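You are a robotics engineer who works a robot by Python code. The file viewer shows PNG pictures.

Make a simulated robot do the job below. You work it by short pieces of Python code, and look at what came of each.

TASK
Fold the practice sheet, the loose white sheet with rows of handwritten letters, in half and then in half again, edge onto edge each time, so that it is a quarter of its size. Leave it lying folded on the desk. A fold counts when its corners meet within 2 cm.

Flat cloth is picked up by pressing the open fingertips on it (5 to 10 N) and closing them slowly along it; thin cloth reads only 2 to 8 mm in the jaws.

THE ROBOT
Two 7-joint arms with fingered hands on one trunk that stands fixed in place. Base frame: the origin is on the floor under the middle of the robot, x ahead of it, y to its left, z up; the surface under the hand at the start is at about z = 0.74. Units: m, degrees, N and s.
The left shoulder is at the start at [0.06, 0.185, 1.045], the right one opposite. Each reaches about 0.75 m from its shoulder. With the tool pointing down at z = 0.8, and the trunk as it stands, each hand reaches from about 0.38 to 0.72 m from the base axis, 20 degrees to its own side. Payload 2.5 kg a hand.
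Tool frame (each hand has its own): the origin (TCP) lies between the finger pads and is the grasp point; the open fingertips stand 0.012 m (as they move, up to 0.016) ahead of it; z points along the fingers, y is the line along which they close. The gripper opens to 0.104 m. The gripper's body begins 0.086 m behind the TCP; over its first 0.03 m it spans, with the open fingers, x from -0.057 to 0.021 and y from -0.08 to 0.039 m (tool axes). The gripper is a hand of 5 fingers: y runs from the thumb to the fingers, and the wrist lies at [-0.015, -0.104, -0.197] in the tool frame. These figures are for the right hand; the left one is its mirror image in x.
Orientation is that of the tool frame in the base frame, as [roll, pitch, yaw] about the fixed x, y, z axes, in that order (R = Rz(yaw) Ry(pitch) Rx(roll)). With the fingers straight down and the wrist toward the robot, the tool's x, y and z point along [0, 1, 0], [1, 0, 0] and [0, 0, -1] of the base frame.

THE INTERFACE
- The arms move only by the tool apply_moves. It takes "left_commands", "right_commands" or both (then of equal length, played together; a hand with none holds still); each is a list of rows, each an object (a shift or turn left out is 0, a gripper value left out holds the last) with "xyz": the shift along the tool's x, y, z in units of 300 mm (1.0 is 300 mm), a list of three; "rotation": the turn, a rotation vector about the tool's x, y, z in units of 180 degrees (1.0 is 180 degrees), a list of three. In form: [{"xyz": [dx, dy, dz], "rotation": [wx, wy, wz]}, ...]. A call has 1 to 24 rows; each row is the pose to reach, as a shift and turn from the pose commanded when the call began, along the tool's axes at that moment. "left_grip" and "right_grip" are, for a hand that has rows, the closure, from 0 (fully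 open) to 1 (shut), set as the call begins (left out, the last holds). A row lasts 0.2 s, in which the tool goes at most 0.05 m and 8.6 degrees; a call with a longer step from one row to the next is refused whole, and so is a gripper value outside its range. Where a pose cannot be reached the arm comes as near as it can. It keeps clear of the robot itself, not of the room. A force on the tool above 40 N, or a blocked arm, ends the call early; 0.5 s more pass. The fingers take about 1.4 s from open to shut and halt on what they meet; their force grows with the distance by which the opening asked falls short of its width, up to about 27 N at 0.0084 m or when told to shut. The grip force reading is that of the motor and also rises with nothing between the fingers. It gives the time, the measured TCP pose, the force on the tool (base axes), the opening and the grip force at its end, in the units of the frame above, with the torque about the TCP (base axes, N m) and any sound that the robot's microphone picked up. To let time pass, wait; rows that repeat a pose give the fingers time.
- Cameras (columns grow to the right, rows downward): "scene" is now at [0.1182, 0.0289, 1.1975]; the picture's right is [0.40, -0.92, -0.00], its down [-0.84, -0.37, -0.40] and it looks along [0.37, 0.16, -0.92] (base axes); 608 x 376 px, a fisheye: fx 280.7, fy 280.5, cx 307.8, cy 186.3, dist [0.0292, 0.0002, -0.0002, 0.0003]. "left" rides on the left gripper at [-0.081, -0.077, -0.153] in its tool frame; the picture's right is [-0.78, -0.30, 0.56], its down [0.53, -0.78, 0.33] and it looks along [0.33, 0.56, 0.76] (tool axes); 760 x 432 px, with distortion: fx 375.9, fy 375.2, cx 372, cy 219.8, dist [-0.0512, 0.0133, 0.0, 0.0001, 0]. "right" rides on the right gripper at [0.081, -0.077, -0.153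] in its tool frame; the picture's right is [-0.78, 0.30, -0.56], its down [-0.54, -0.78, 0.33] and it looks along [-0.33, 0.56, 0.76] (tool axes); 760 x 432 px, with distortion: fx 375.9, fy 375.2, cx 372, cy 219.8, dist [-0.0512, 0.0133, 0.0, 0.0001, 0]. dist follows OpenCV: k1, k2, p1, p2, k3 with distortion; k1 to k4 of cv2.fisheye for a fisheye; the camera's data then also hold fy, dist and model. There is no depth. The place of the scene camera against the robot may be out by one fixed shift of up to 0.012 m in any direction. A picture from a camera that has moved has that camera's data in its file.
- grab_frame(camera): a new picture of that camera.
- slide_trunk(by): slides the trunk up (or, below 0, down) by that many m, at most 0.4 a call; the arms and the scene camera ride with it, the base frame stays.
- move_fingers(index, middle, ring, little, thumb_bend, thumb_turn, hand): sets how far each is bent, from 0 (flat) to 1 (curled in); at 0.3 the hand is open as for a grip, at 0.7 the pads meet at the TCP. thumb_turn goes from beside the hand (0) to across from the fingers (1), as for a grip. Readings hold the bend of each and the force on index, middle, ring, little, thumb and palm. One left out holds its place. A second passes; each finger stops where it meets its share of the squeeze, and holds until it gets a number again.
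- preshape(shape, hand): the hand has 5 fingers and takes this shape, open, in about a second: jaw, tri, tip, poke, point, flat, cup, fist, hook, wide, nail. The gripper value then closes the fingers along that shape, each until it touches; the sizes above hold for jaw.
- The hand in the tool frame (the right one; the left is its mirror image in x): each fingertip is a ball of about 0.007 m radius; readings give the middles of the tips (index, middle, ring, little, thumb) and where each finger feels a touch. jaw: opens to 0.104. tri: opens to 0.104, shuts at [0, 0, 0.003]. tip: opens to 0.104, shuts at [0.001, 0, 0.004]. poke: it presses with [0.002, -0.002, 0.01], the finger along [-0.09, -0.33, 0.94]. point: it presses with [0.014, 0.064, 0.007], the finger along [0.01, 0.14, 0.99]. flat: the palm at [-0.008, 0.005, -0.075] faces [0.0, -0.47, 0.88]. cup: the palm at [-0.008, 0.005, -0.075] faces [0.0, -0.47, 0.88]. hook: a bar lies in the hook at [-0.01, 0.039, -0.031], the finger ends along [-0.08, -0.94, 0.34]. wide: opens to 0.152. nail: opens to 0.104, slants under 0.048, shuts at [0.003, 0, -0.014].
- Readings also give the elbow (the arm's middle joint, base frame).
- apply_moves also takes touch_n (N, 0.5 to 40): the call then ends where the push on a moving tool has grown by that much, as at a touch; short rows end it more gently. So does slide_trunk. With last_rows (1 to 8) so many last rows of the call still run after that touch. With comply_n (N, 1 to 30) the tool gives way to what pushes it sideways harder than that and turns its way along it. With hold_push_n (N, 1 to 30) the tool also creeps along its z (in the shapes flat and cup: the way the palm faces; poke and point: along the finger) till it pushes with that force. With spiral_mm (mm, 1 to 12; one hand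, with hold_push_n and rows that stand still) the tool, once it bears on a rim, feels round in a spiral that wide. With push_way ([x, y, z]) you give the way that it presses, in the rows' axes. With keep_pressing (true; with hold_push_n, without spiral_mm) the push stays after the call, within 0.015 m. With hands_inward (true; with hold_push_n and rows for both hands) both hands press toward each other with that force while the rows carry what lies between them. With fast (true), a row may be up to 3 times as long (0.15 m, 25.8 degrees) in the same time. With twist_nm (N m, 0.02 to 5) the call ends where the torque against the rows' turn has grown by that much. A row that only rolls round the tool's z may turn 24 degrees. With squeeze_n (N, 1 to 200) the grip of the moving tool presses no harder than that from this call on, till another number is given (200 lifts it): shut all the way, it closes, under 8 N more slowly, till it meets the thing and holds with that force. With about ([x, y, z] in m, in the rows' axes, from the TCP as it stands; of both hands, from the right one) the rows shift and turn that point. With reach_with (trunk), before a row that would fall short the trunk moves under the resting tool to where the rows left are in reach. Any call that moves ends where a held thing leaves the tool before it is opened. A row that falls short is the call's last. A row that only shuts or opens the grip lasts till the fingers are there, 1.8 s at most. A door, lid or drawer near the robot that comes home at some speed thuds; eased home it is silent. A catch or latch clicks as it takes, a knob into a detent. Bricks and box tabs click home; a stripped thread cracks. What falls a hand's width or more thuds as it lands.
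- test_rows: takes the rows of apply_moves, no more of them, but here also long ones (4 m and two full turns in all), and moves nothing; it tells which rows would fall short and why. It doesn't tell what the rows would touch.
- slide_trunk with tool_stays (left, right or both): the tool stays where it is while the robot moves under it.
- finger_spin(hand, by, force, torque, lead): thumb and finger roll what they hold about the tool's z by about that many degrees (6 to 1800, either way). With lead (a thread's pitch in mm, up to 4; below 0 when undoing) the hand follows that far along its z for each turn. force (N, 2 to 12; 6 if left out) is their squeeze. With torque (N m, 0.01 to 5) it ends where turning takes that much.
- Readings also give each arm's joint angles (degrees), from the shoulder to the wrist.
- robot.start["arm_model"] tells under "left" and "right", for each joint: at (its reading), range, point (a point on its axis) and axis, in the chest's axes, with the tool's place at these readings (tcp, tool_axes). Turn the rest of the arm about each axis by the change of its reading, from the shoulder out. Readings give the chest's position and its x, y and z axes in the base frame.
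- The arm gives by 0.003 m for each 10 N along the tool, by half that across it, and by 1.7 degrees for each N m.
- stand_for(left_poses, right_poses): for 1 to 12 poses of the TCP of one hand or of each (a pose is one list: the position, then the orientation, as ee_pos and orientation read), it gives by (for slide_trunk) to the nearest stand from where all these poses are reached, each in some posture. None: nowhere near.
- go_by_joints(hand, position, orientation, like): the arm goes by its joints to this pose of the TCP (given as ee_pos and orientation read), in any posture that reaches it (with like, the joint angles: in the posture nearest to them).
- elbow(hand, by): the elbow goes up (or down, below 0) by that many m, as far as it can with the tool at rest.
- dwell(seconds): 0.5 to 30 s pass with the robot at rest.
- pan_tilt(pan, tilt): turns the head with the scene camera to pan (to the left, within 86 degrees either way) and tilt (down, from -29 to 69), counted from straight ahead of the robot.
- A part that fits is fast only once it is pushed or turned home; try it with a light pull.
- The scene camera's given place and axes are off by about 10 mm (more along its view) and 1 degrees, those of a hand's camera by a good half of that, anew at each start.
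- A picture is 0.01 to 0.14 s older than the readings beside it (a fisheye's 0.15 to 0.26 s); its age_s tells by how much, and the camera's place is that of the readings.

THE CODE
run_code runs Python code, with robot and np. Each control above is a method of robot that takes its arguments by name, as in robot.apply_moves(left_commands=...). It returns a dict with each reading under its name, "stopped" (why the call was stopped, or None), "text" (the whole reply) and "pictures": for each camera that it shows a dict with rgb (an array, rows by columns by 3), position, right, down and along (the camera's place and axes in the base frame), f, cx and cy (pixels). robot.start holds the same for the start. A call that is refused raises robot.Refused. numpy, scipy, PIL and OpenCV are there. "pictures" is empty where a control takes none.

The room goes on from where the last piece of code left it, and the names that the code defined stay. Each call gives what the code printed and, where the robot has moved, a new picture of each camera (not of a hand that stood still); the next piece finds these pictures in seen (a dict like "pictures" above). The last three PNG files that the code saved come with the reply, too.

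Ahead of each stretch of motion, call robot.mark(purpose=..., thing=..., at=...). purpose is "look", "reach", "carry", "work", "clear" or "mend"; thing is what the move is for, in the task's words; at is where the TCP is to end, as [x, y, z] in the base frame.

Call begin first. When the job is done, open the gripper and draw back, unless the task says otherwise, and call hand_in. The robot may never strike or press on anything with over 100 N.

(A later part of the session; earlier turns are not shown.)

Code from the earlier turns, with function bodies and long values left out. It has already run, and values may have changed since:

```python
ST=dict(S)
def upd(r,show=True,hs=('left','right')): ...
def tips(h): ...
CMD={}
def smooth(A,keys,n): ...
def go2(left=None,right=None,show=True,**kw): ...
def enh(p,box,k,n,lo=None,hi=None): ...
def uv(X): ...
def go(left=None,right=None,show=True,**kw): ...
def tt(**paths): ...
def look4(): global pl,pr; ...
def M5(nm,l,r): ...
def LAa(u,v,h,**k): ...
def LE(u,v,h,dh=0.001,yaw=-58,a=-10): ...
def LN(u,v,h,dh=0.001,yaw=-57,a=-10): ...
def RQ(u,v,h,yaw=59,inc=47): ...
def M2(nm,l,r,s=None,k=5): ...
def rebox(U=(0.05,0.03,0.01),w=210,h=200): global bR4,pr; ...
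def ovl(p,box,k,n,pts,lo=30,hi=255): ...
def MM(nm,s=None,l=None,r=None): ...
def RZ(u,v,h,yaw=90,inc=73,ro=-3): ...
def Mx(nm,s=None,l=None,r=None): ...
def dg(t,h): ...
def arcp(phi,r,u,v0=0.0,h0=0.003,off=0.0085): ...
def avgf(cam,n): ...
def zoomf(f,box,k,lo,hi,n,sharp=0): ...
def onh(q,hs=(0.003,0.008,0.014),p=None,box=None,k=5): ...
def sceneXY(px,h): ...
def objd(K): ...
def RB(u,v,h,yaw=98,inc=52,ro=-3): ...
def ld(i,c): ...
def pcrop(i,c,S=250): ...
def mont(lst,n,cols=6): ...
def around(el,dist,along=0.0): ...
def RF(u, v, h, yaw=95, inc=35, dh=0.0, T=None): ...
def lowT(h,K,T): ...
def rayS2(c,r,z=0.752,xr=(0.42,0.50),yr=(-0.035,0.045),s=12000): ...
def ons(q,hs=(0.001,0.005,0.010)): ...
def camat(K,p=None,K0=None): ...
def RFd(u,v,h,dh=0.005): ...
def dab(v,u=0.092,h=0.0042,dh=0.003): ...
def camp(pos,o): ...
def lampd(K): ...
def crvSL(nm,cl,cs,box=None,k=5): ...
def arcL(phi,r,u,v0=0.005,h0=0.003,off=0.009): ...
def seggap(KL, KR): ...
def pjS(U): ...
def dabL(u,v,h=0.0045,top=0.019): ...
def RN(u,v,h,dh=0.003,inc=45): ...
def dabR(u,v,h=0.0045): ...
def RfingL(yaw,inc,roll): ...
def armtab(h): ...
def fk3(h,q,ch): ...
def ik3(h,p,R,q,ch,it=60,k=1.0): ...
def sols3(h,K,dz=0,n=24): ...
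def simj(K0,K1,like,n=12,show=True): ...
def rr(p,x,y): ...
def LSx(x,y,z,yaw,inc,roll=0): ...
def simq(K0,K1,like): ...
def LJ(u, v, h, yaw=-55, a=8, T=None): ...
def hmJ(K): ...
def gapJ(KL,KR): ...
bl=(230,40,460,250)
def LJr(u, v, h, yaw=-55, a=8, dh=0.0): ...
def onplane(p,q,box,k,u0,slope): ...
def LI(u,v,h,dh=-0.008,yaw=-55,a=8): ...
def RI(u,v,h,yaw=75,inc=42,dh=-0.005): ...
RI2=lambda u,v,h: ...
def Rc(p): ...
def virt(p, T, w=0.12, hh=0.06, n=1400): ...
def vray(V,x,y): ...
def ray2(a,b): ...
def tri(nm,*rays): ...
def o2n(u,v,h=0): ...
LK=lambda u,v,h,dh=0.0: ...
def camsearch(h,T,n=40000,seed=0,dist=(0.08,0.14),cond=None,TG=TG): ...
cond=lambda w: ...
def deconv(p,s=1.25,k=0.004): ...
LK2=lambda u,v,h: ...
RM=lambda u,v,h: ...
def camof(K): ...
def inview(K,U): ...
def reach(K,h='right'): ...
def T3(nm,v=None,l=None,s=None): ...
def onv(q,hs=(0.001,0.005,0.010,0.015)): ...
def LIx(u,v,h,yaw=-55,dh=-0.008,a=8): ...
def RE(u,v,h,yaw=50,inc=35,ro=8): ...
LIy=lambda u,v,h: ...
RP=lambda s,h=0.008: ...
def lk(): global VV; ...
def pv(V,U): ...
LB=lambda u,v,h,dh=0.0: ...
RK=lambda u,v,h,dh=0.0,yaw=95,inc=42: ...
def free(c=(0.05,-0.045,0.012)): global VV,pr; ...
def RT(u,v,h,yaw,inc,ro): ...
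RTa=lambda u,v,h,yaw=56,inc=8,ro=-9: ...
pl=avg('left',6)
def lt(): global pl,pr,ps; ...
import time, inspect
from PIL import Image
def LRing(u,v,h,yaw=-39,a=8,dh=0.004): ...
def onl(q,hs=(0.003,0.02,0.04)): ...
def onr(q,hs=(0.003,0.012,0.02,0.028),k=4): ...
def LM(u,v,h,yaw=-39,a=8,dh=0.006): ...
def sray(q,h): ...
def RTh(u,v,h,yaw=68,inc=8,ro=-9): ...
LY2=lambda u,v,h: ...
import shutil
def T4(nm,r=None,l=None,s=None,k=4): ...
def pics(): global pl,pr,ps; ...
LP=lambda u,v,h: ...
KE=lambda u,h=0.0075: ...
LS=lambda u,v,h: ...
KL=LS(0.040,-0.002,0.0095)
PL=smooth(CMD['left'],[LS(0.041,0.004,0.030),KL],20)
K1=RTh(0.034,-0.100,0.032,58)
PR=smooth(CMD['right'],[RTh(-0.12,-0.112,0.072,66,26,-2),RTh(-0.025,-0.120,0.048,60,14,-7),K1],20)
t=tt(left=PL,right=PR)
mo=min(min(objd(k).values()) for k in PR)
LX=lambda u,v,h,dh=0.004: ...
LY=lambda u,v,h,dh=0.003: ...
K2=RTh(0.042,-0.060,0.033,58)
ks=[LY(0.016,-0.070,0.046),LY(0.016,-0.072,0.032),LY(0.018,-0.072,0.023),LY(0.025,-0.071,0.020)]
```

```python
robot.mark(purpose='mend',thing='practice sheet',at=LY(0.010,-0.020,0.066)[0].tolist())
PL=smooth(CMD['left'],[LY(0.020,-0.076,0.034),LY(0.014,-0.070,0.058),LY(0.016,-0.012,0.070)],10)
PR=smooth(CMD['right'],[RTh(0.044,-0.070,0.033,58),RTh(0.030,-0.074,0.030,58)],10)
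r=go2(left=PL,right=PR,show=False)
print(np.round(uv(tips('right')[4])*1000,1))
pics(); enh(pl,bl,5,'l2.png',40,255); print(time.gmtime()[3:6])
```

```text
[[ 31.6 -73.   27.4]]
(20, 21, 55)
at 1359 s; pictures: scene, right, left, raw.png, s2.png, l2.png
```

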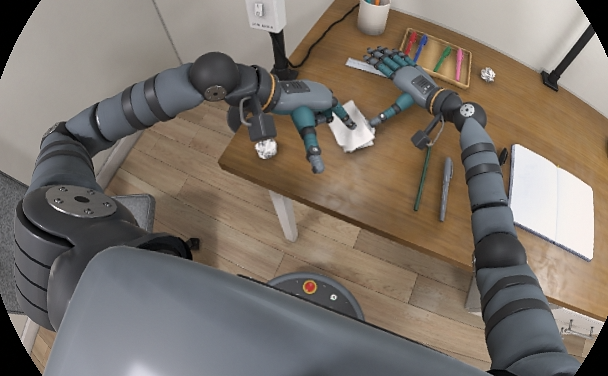

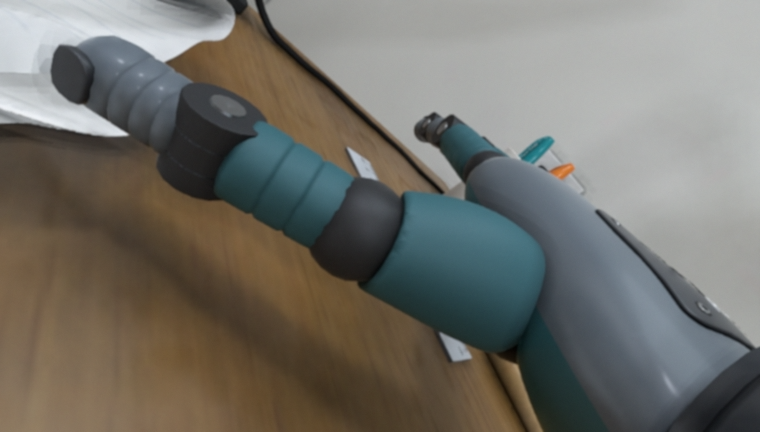

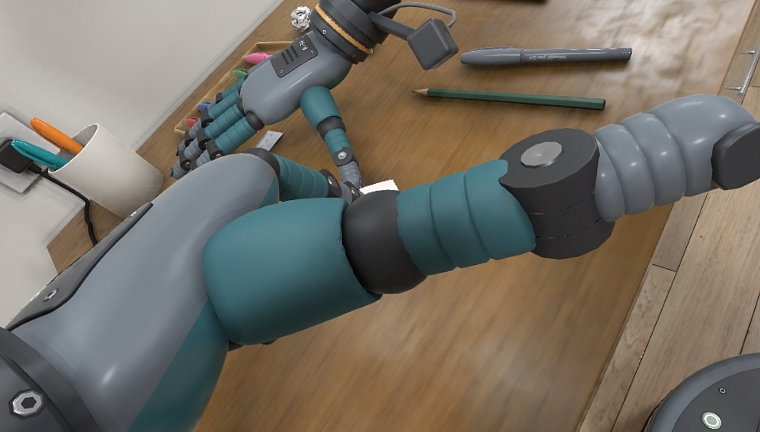

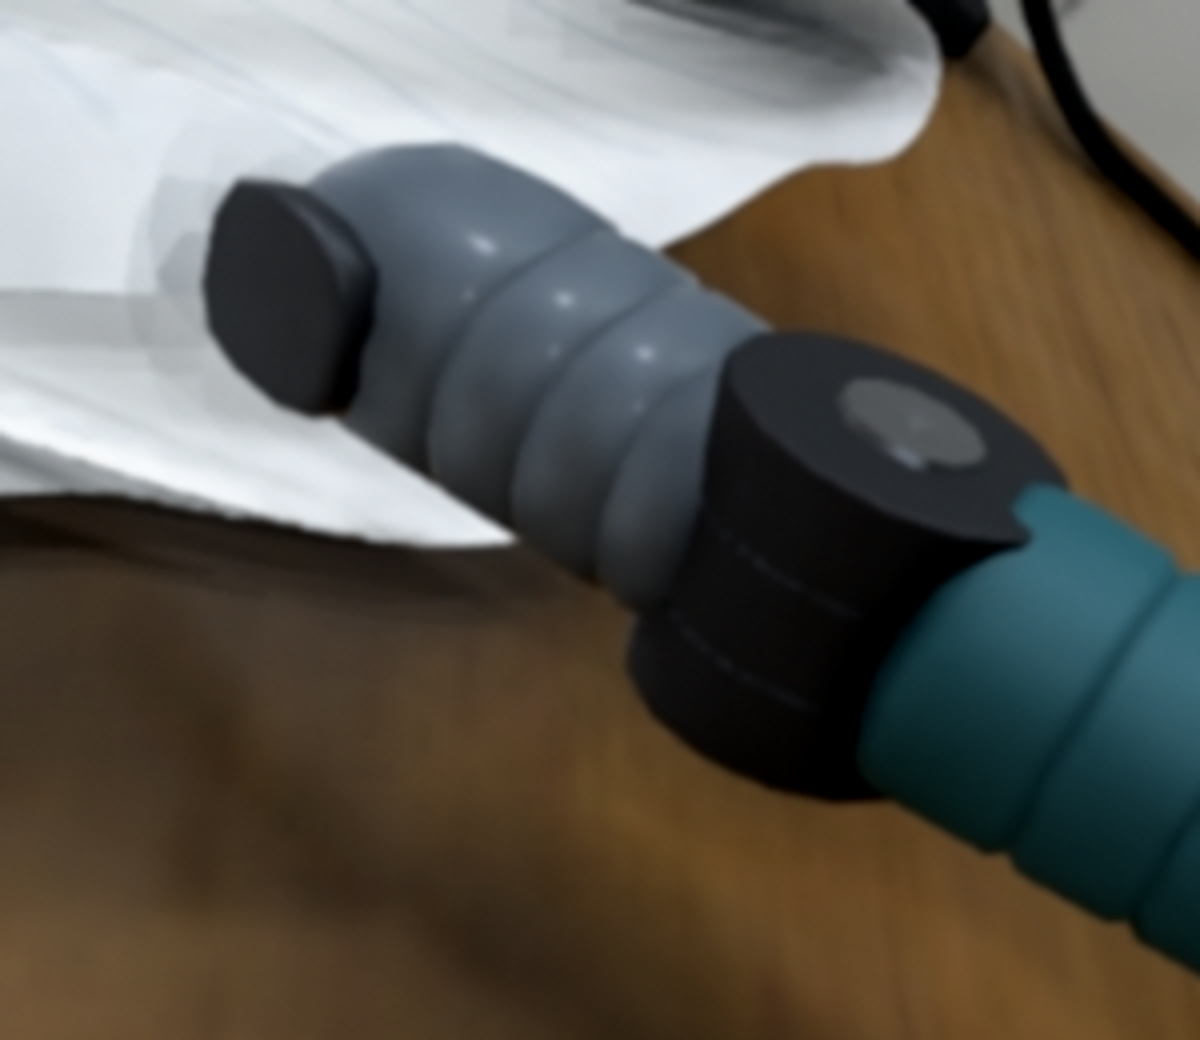

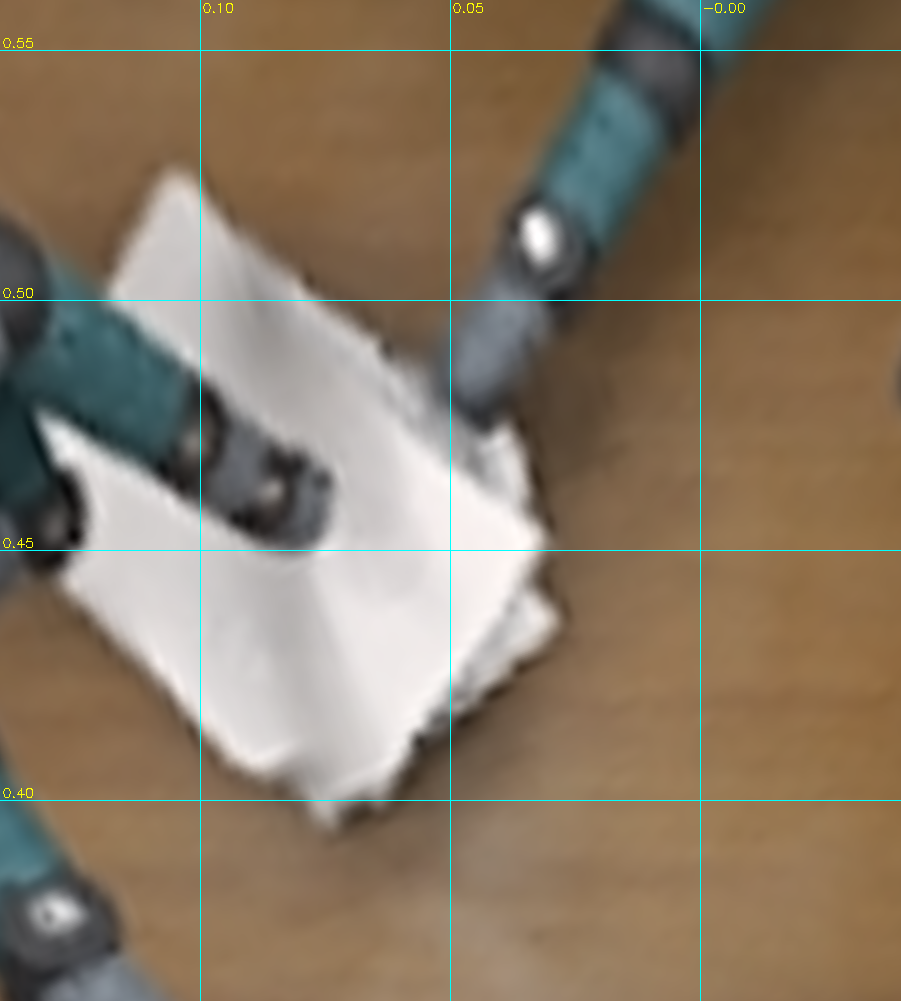

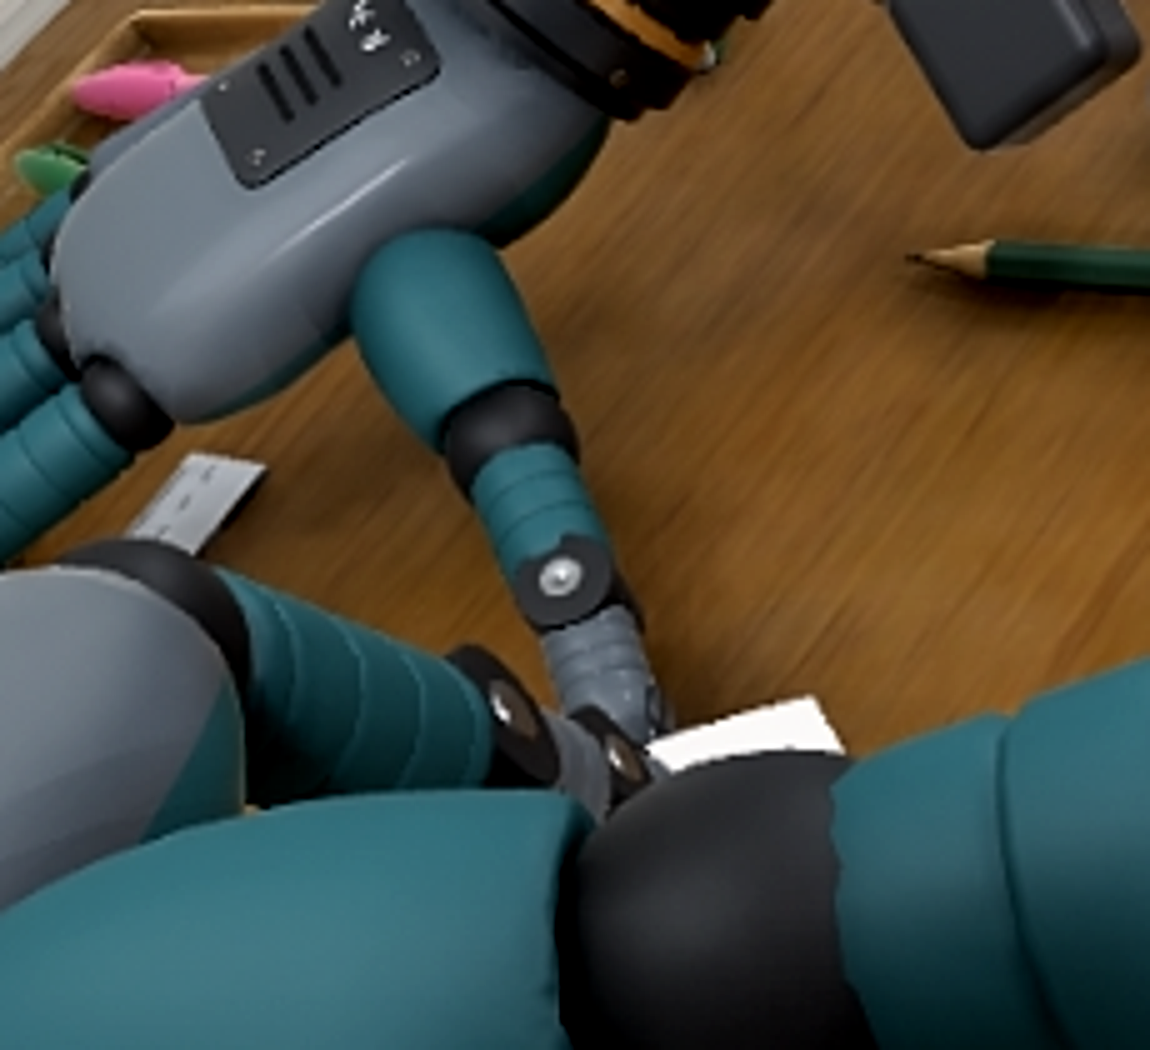

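```python
T4('LR',l=(812,697),s=(545,540))
K2=RTh(0.024,-0.044,0.0145,58)
robot.mark(purpose='work',thing='practice sheet (thumb under the top layer as a fulcrum)',at=K2[0].tolist())
r=go(right=smooth(CMD['right'],[RTh(0.024,-0.068,0.0335,58),RTh(0.023,-0.052,0.033,58),RTh(0.024,-0.045,0.026,58),K2],11),touch_n=2)
print(np.round(uv(tips('right')[4])*1000,1))
pics(); print(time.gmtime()[3:6])
```

```text
LR [-0.9, -56.2, 31.8] [3.2, 3.2]
stopped: None t 1362.0 chest [0.0035, 0.0007, 1.0566]
right [0.576, 0.0519, 0.7165] [150.5, 9.7, 149.2] F [0.1, 0.2, 0.3] w 0.1485 g 0.1 ff [0.0, 0.0, 0.0, 0.0, 0.0, 0.0] q [37.3, 7.6, -34.0, 61.7, -106.2, 37.6, 114.8]
[[ 25.7 -44.1  14.3]]
(20, 22, 34)
at 1362 s; pictures: scene, right, raw.png, s2.png
```

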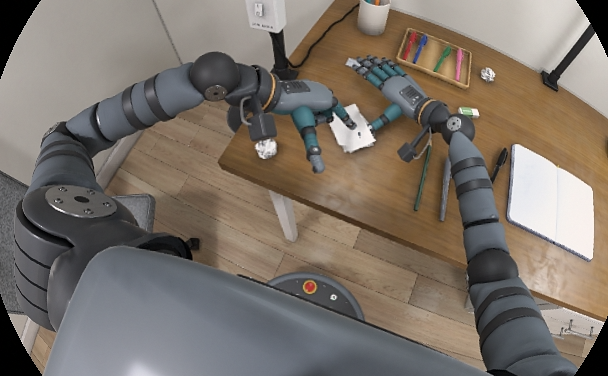

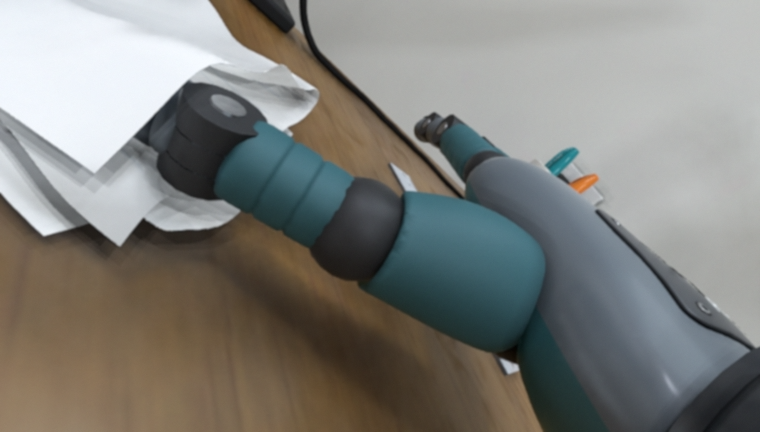

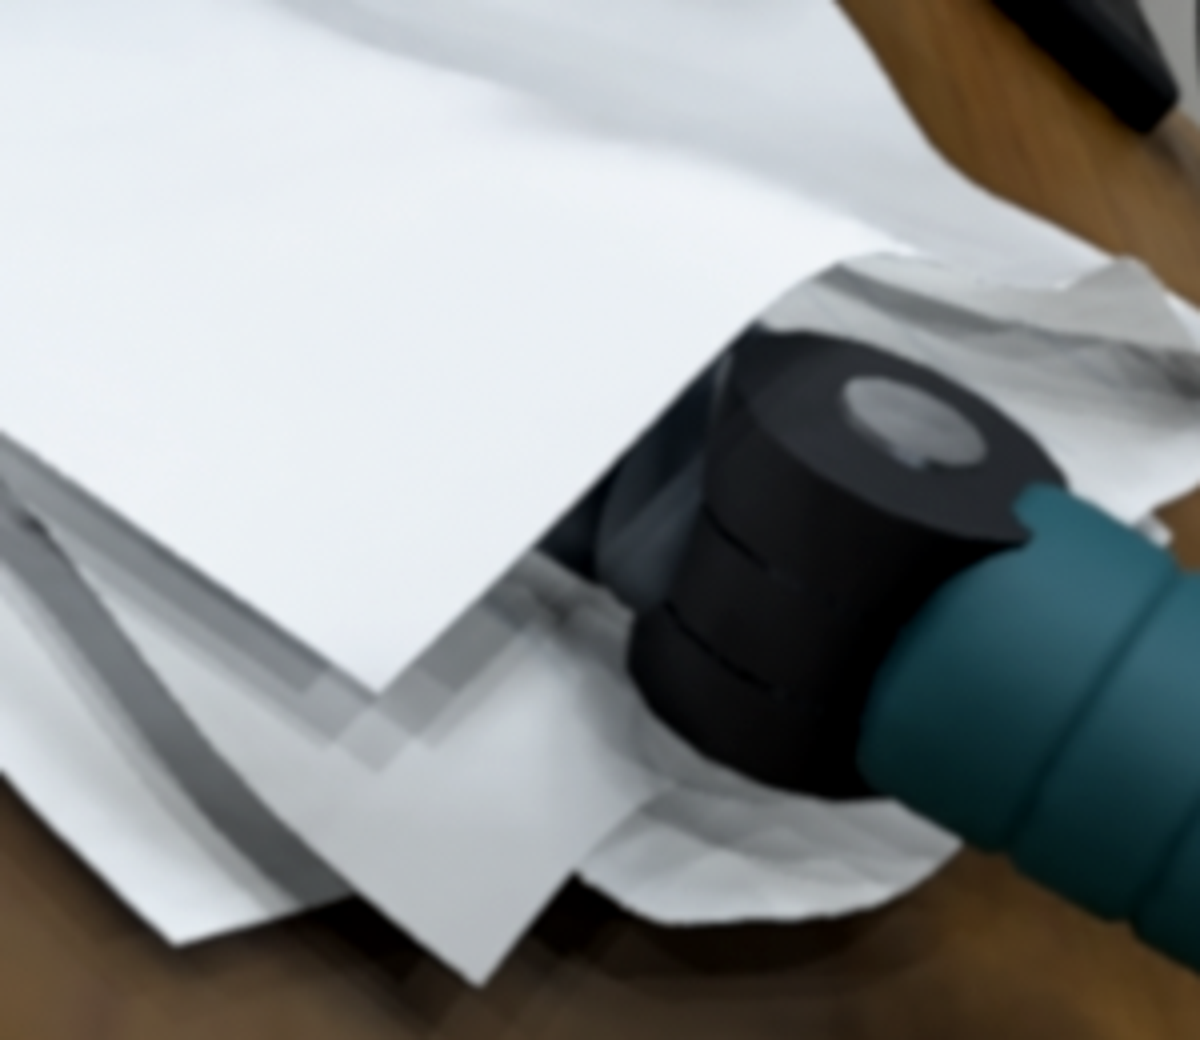

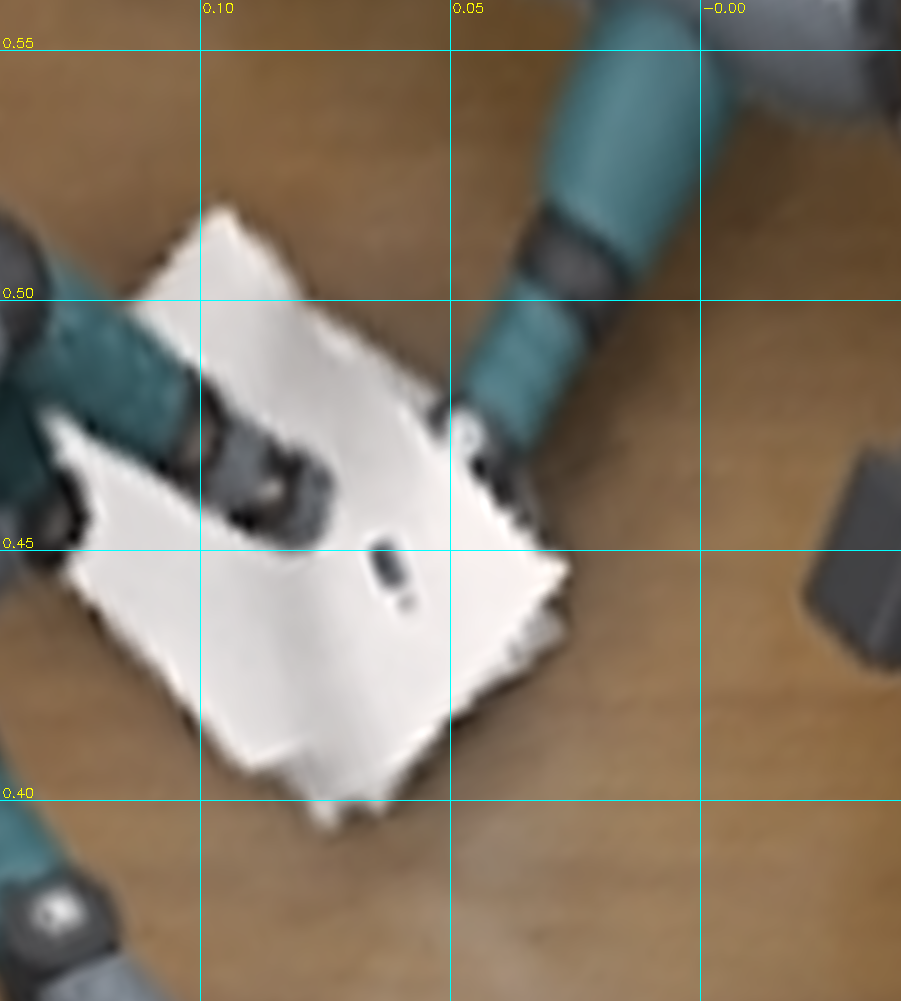

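```python
print(onr((378,695),(0.014,0.018,0.022)))
LX=lambda u,v,h,dh=0.004: LIx(u,v,h,-44,dh)
LY=lambda u,v,h,dh=-0.001: LX(u-0.0005,v+0.002,h-0.002,dh)
ks=[LY(0.006,-0.048,0.052),LY(0.002,-0.057,0.032),LY(-0.001,-0.059,0.020),LY(0.001,-0.059,0.013),LY(0.009,-0.058,0.012)]
robot.mark(purpose='work',thing='top corner of the practice sheet (bend it down)',at=ks[-1][0].tolist())
r=go(left=smooth(CMD['left'],ks,15),touch_n=3)
if not r['stopped']:
    r=go(left=smooth(CMD['left'],[LY(0.015,-0.057,0.012)],6),right=smooth(CMD['right'],[RTh(0.023,-0.044,0.023,58)],6),touch_n=3)
print(np.round(uv(tips('left'))*1000,1).tolist(),np.round(uv(tips('right')[4])*1000,1))
pics(); Image.open('raw.png').resize((600,520)).save('a.png')
robot.mark(purpose='clear',thing='top corner of the practice sheet',at=LX(0.035,0.030,0.066)[0].tolist())
PL=smooth(CMD['left'],[LY(-0.004,-0.060,0.016),LY(-0.012,-0.054,0.040),LX(0.0,-0.015,0.066),LX(0.040,0.030,0.066)],14)
PR=smooth(CMD['right'],[RTh(0.025,-0.044,0.018,58)],5); PR=PR+[PR[-1]]*9
r=go2(left=PL,right=PR,show=False)
upd(robot.move_fingers(middle=0.3,ring=0.3,little=0.3,hand='left'),False,hs=['left'])
pics(); print(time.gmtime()[3:6])
```

```text
[[-8, -63, 14], [-12, -64, 18], [-17, -66, 22]]
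stopped: None t 1366.2 chest [0.0036, 0.0004, 1.0566]
left [0.4071, 0.0808, 0.745] [171.7, 5.0, 45.5] F [0.1, -0.1, 0.9] w 0.1541 g 0.2 ff [0.0, 0.0, 0.0, 0.0, 0.0, 0.0] q [29.7, 50.7, -47.4, 118.7, 53.4, -51.6, 10.2]
stopped: stopped in row 6 (right hand): the force on the tool changed by as much as was asked (hand on the other arm); the commanded pose now lies on the row's line, as far along as the tool got t 1368.3 chest [0.0037, 0.0004, 1.0566]
left [0.4111, 0.0862, 0.7462] [171.7, 5.0, 45.5] F [-0.7, -1.5, 1.9] w 0.1542 g 0.1 ff [0.0, 0.0, 0.0, 0.1, 0.0, 0.1] q [29.9, 51.4, -47.2, 118.1, 54.7, -51.0, 8.9]
right [0.5752, 0.0517, 0.7246] [150.4, 10.3, 148.8] F [1.1, 2.8, -2.0] w 0.1457 g 0.1 ff [0.1, 0.1, 0.0, 0.0, 0.1, 0.0] q [37.2, 8.1, -34.5, 64.1, -108.6, 37.4, 118.0]
[[13.7, -58.9, 12.7], [39.0, 13.4, 60.5], [54.3, 16.7, 65.1], [73.8, -23.0, 17.1], [-72.8, 62.8, 91.4]] [[ 29.1 -43.7  17.9]]
(20, 25, 15)
at 1373 s; pictures: scene, right, left, a.png, raw.png, s2.png
```

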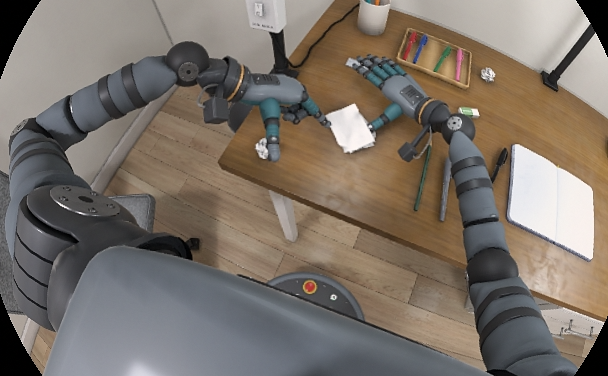

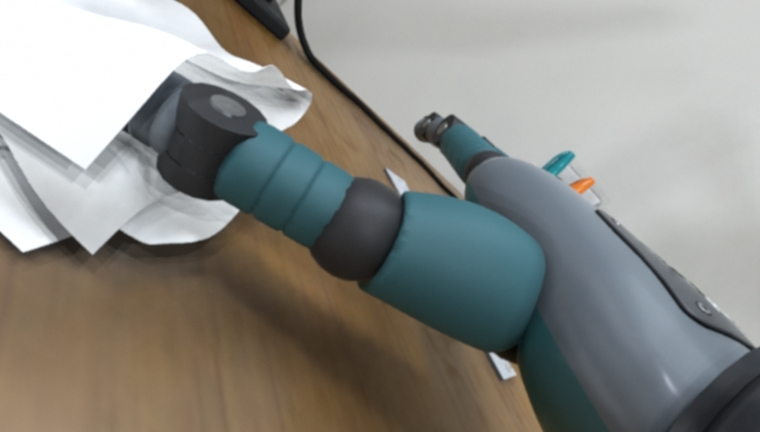

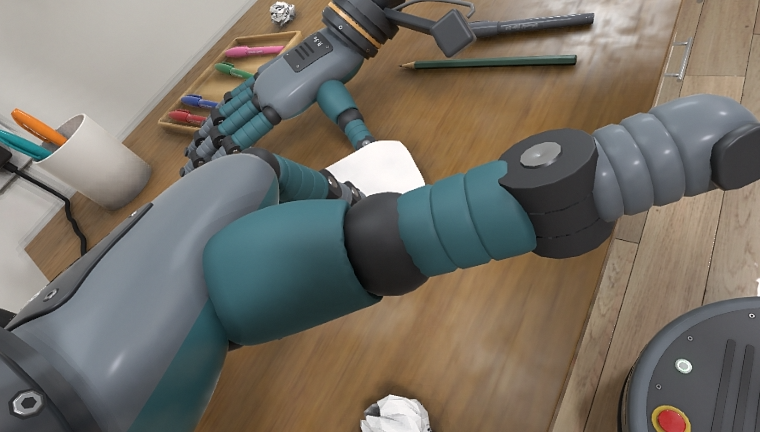

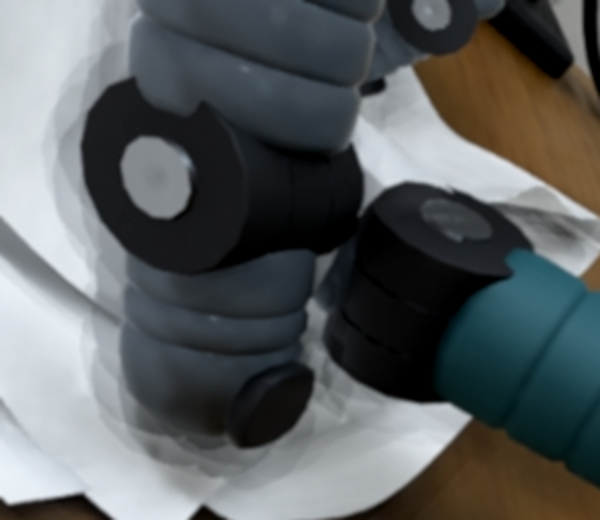

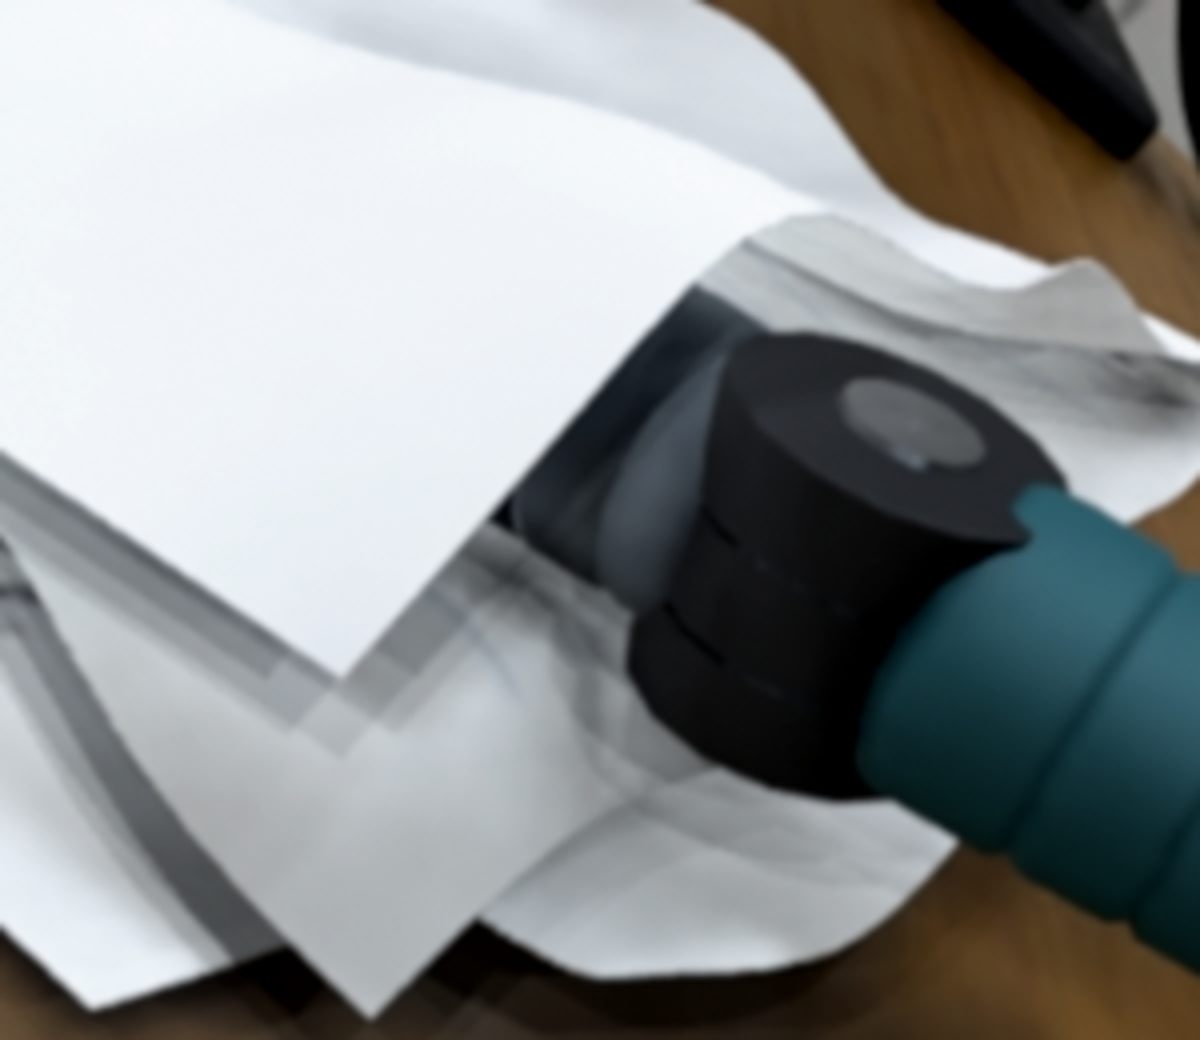

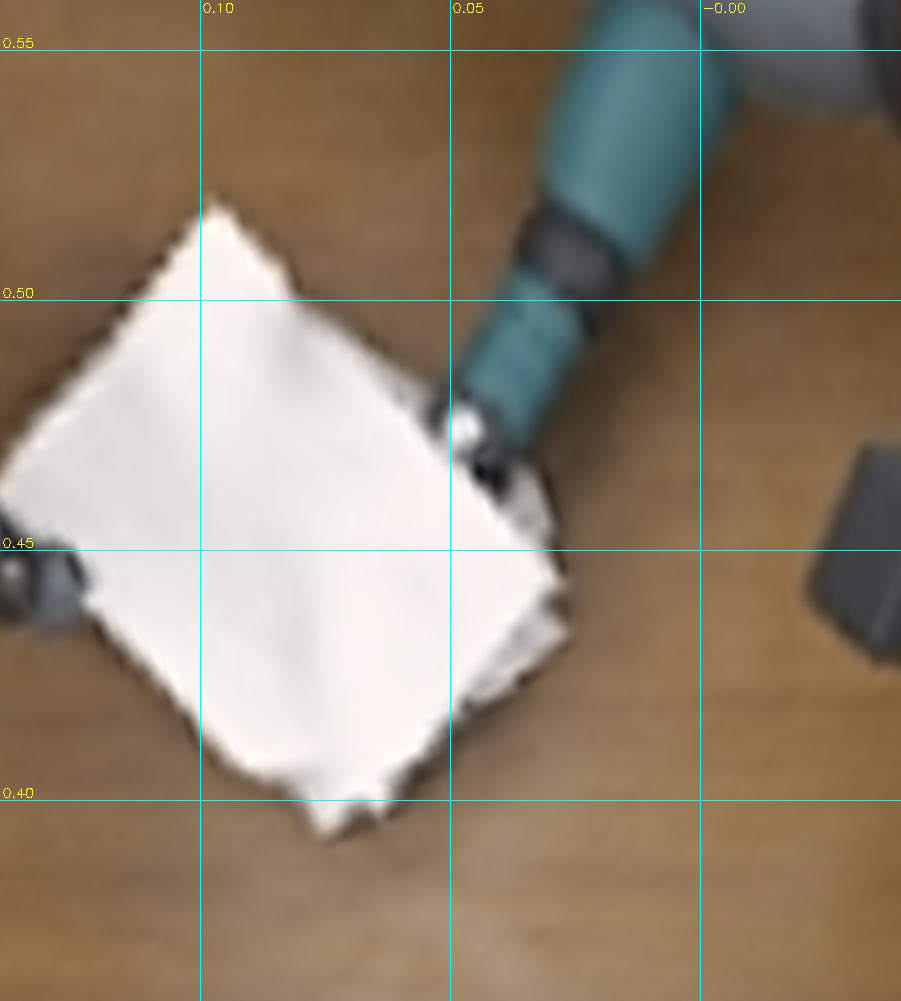

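```python
Kv=RE(-0.010,-0.145,0.050,68,32,2)
PR=smooth(CMD['right'],[RTh(0.029,-0.060,0.021,58),RTh(0.033,-0.088,0.025,58),RTh(0.008,-0.118,0.040,60,12,-8),RTh(-0.11,-0.118,0.070,66,25,-3),Kv],22)
t=tt(right=PR); print(t[:100],min(min(objd(k).values()) for k in PR))
robot.mark(purpose='clear',thing='practice sheet',at=Kv[0].tolist())
if t.startswith('every'):
    r=go2(right=PR)
    free(c=(0.035,-0.060,0.012)); print(ST['left_bend'],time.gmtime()[3:6])
```

```text
every row is in reach 0.034
stopped: None t 1378.9 chest [0.0033, 0.0012, 1.0573]
right [0.4444, -0.1251, 0.7609] [173.7, -1.3, 157.1] F [0.1, -0.6, 0.7] w 0.1484 g 0.1 ff [0.1, 0.0, 0.1, 0.0, 0.1, 0.0] q [33.0, 42.4, -31.8, 98.6, -100.8, 70.4, 142.3]
(249, 0, 469, 170)
R [[-0.0115, -0.1445, 0.0508]] L [[0.0402, 0.0277, 0.0682], [0.0562, 0.0243, 0.064]]
[0.31, 0.3, 0.3, 0.31, 0.0, 0.06] (20, 30, 19)
at 1379 s; pictures: scene, right, v.png, s2.png, l2.png
```

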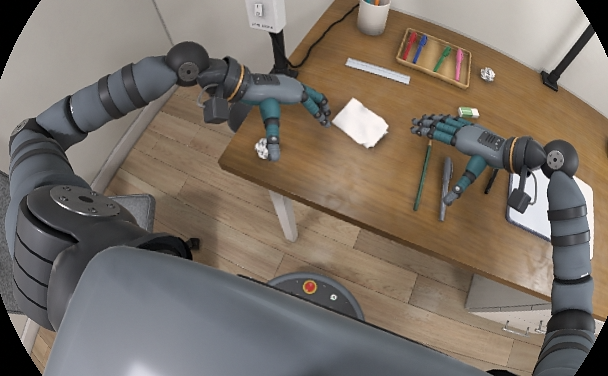

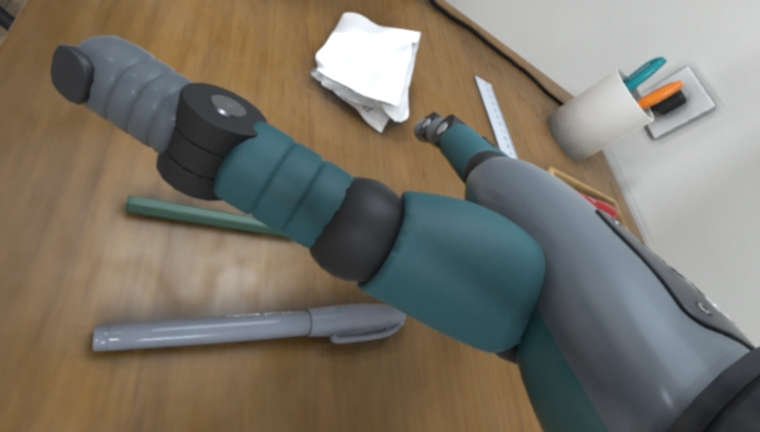

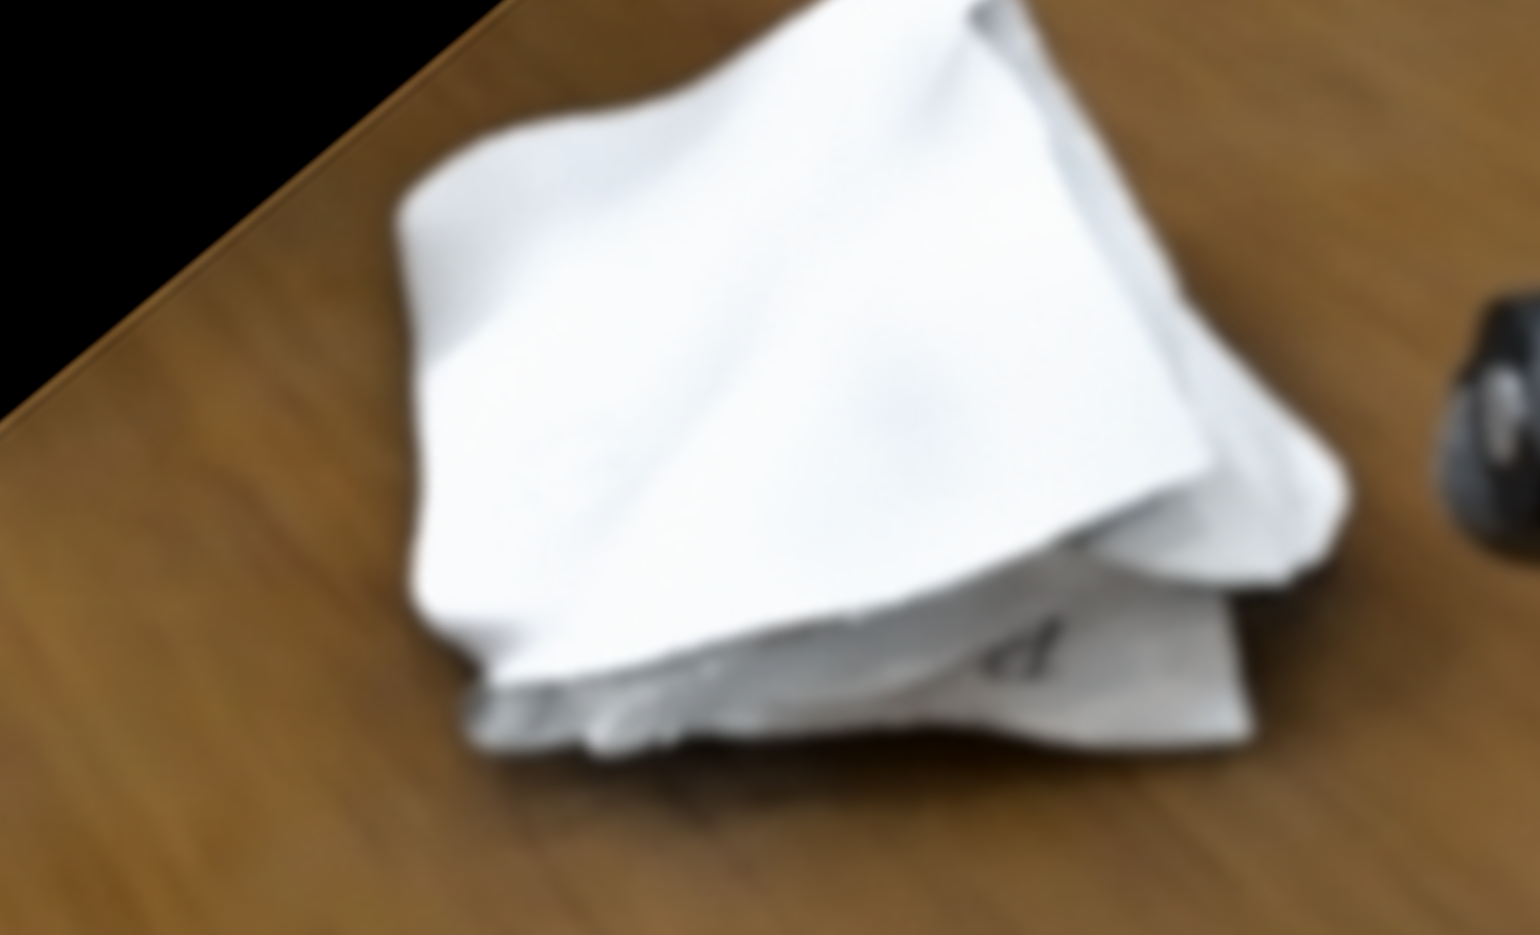

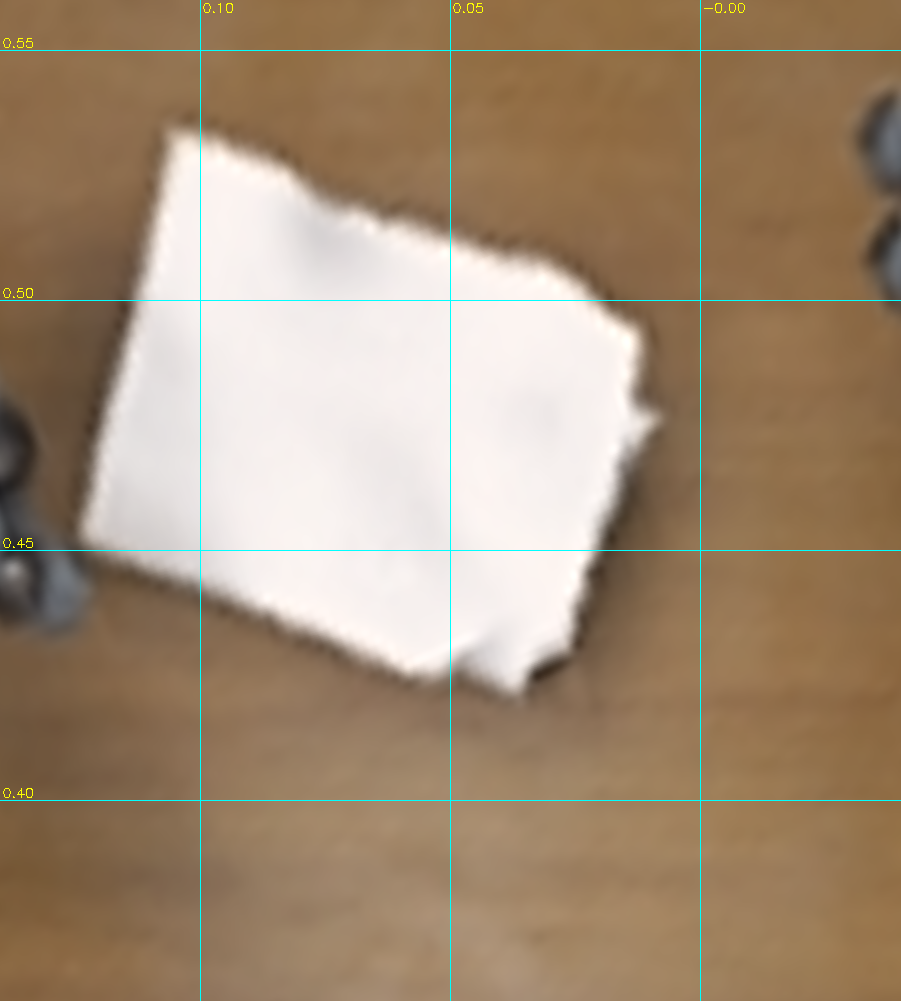

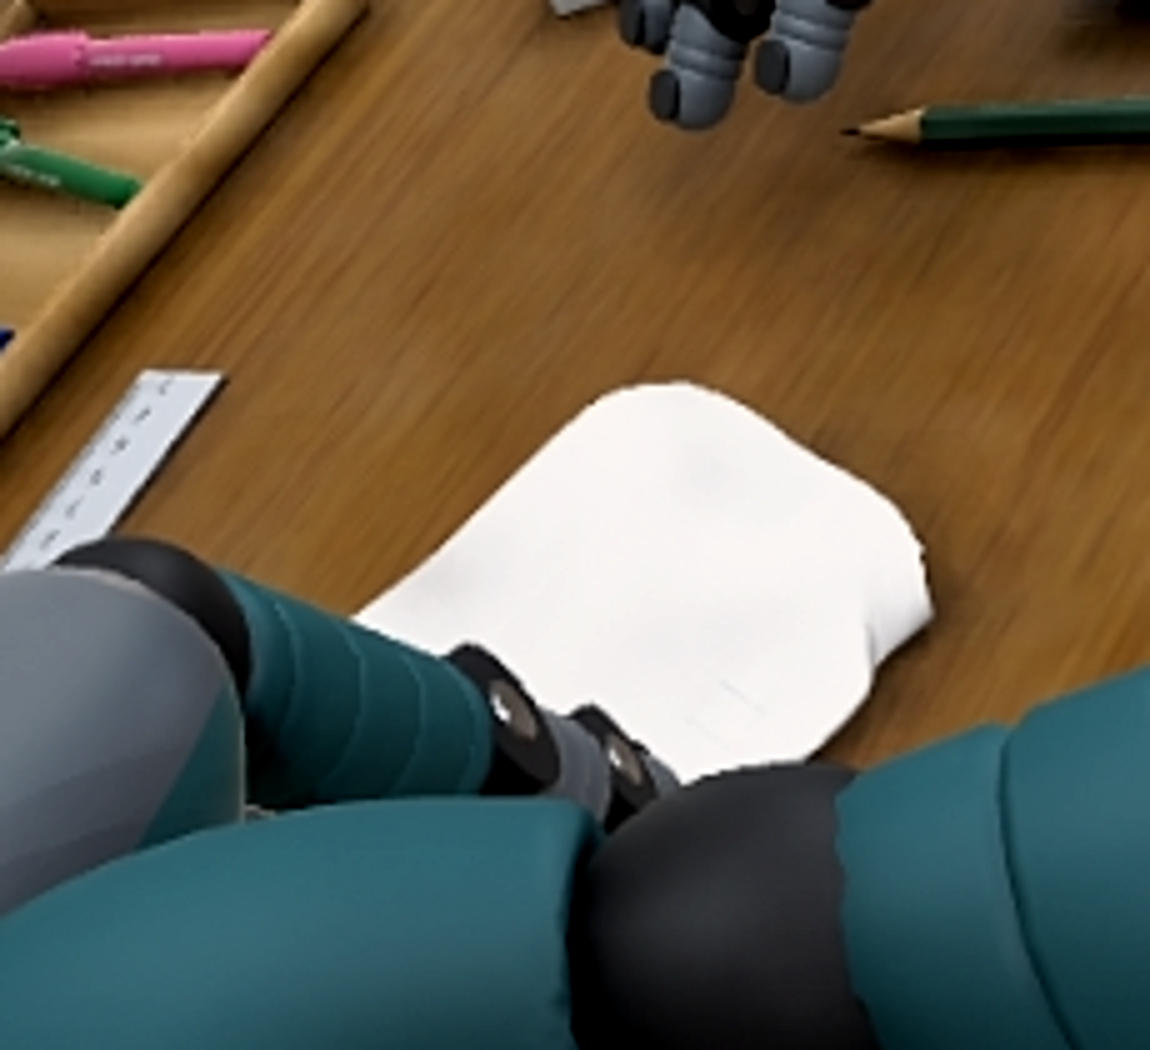

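Request:
hand_in()

```text
The time is up. End the session.
```

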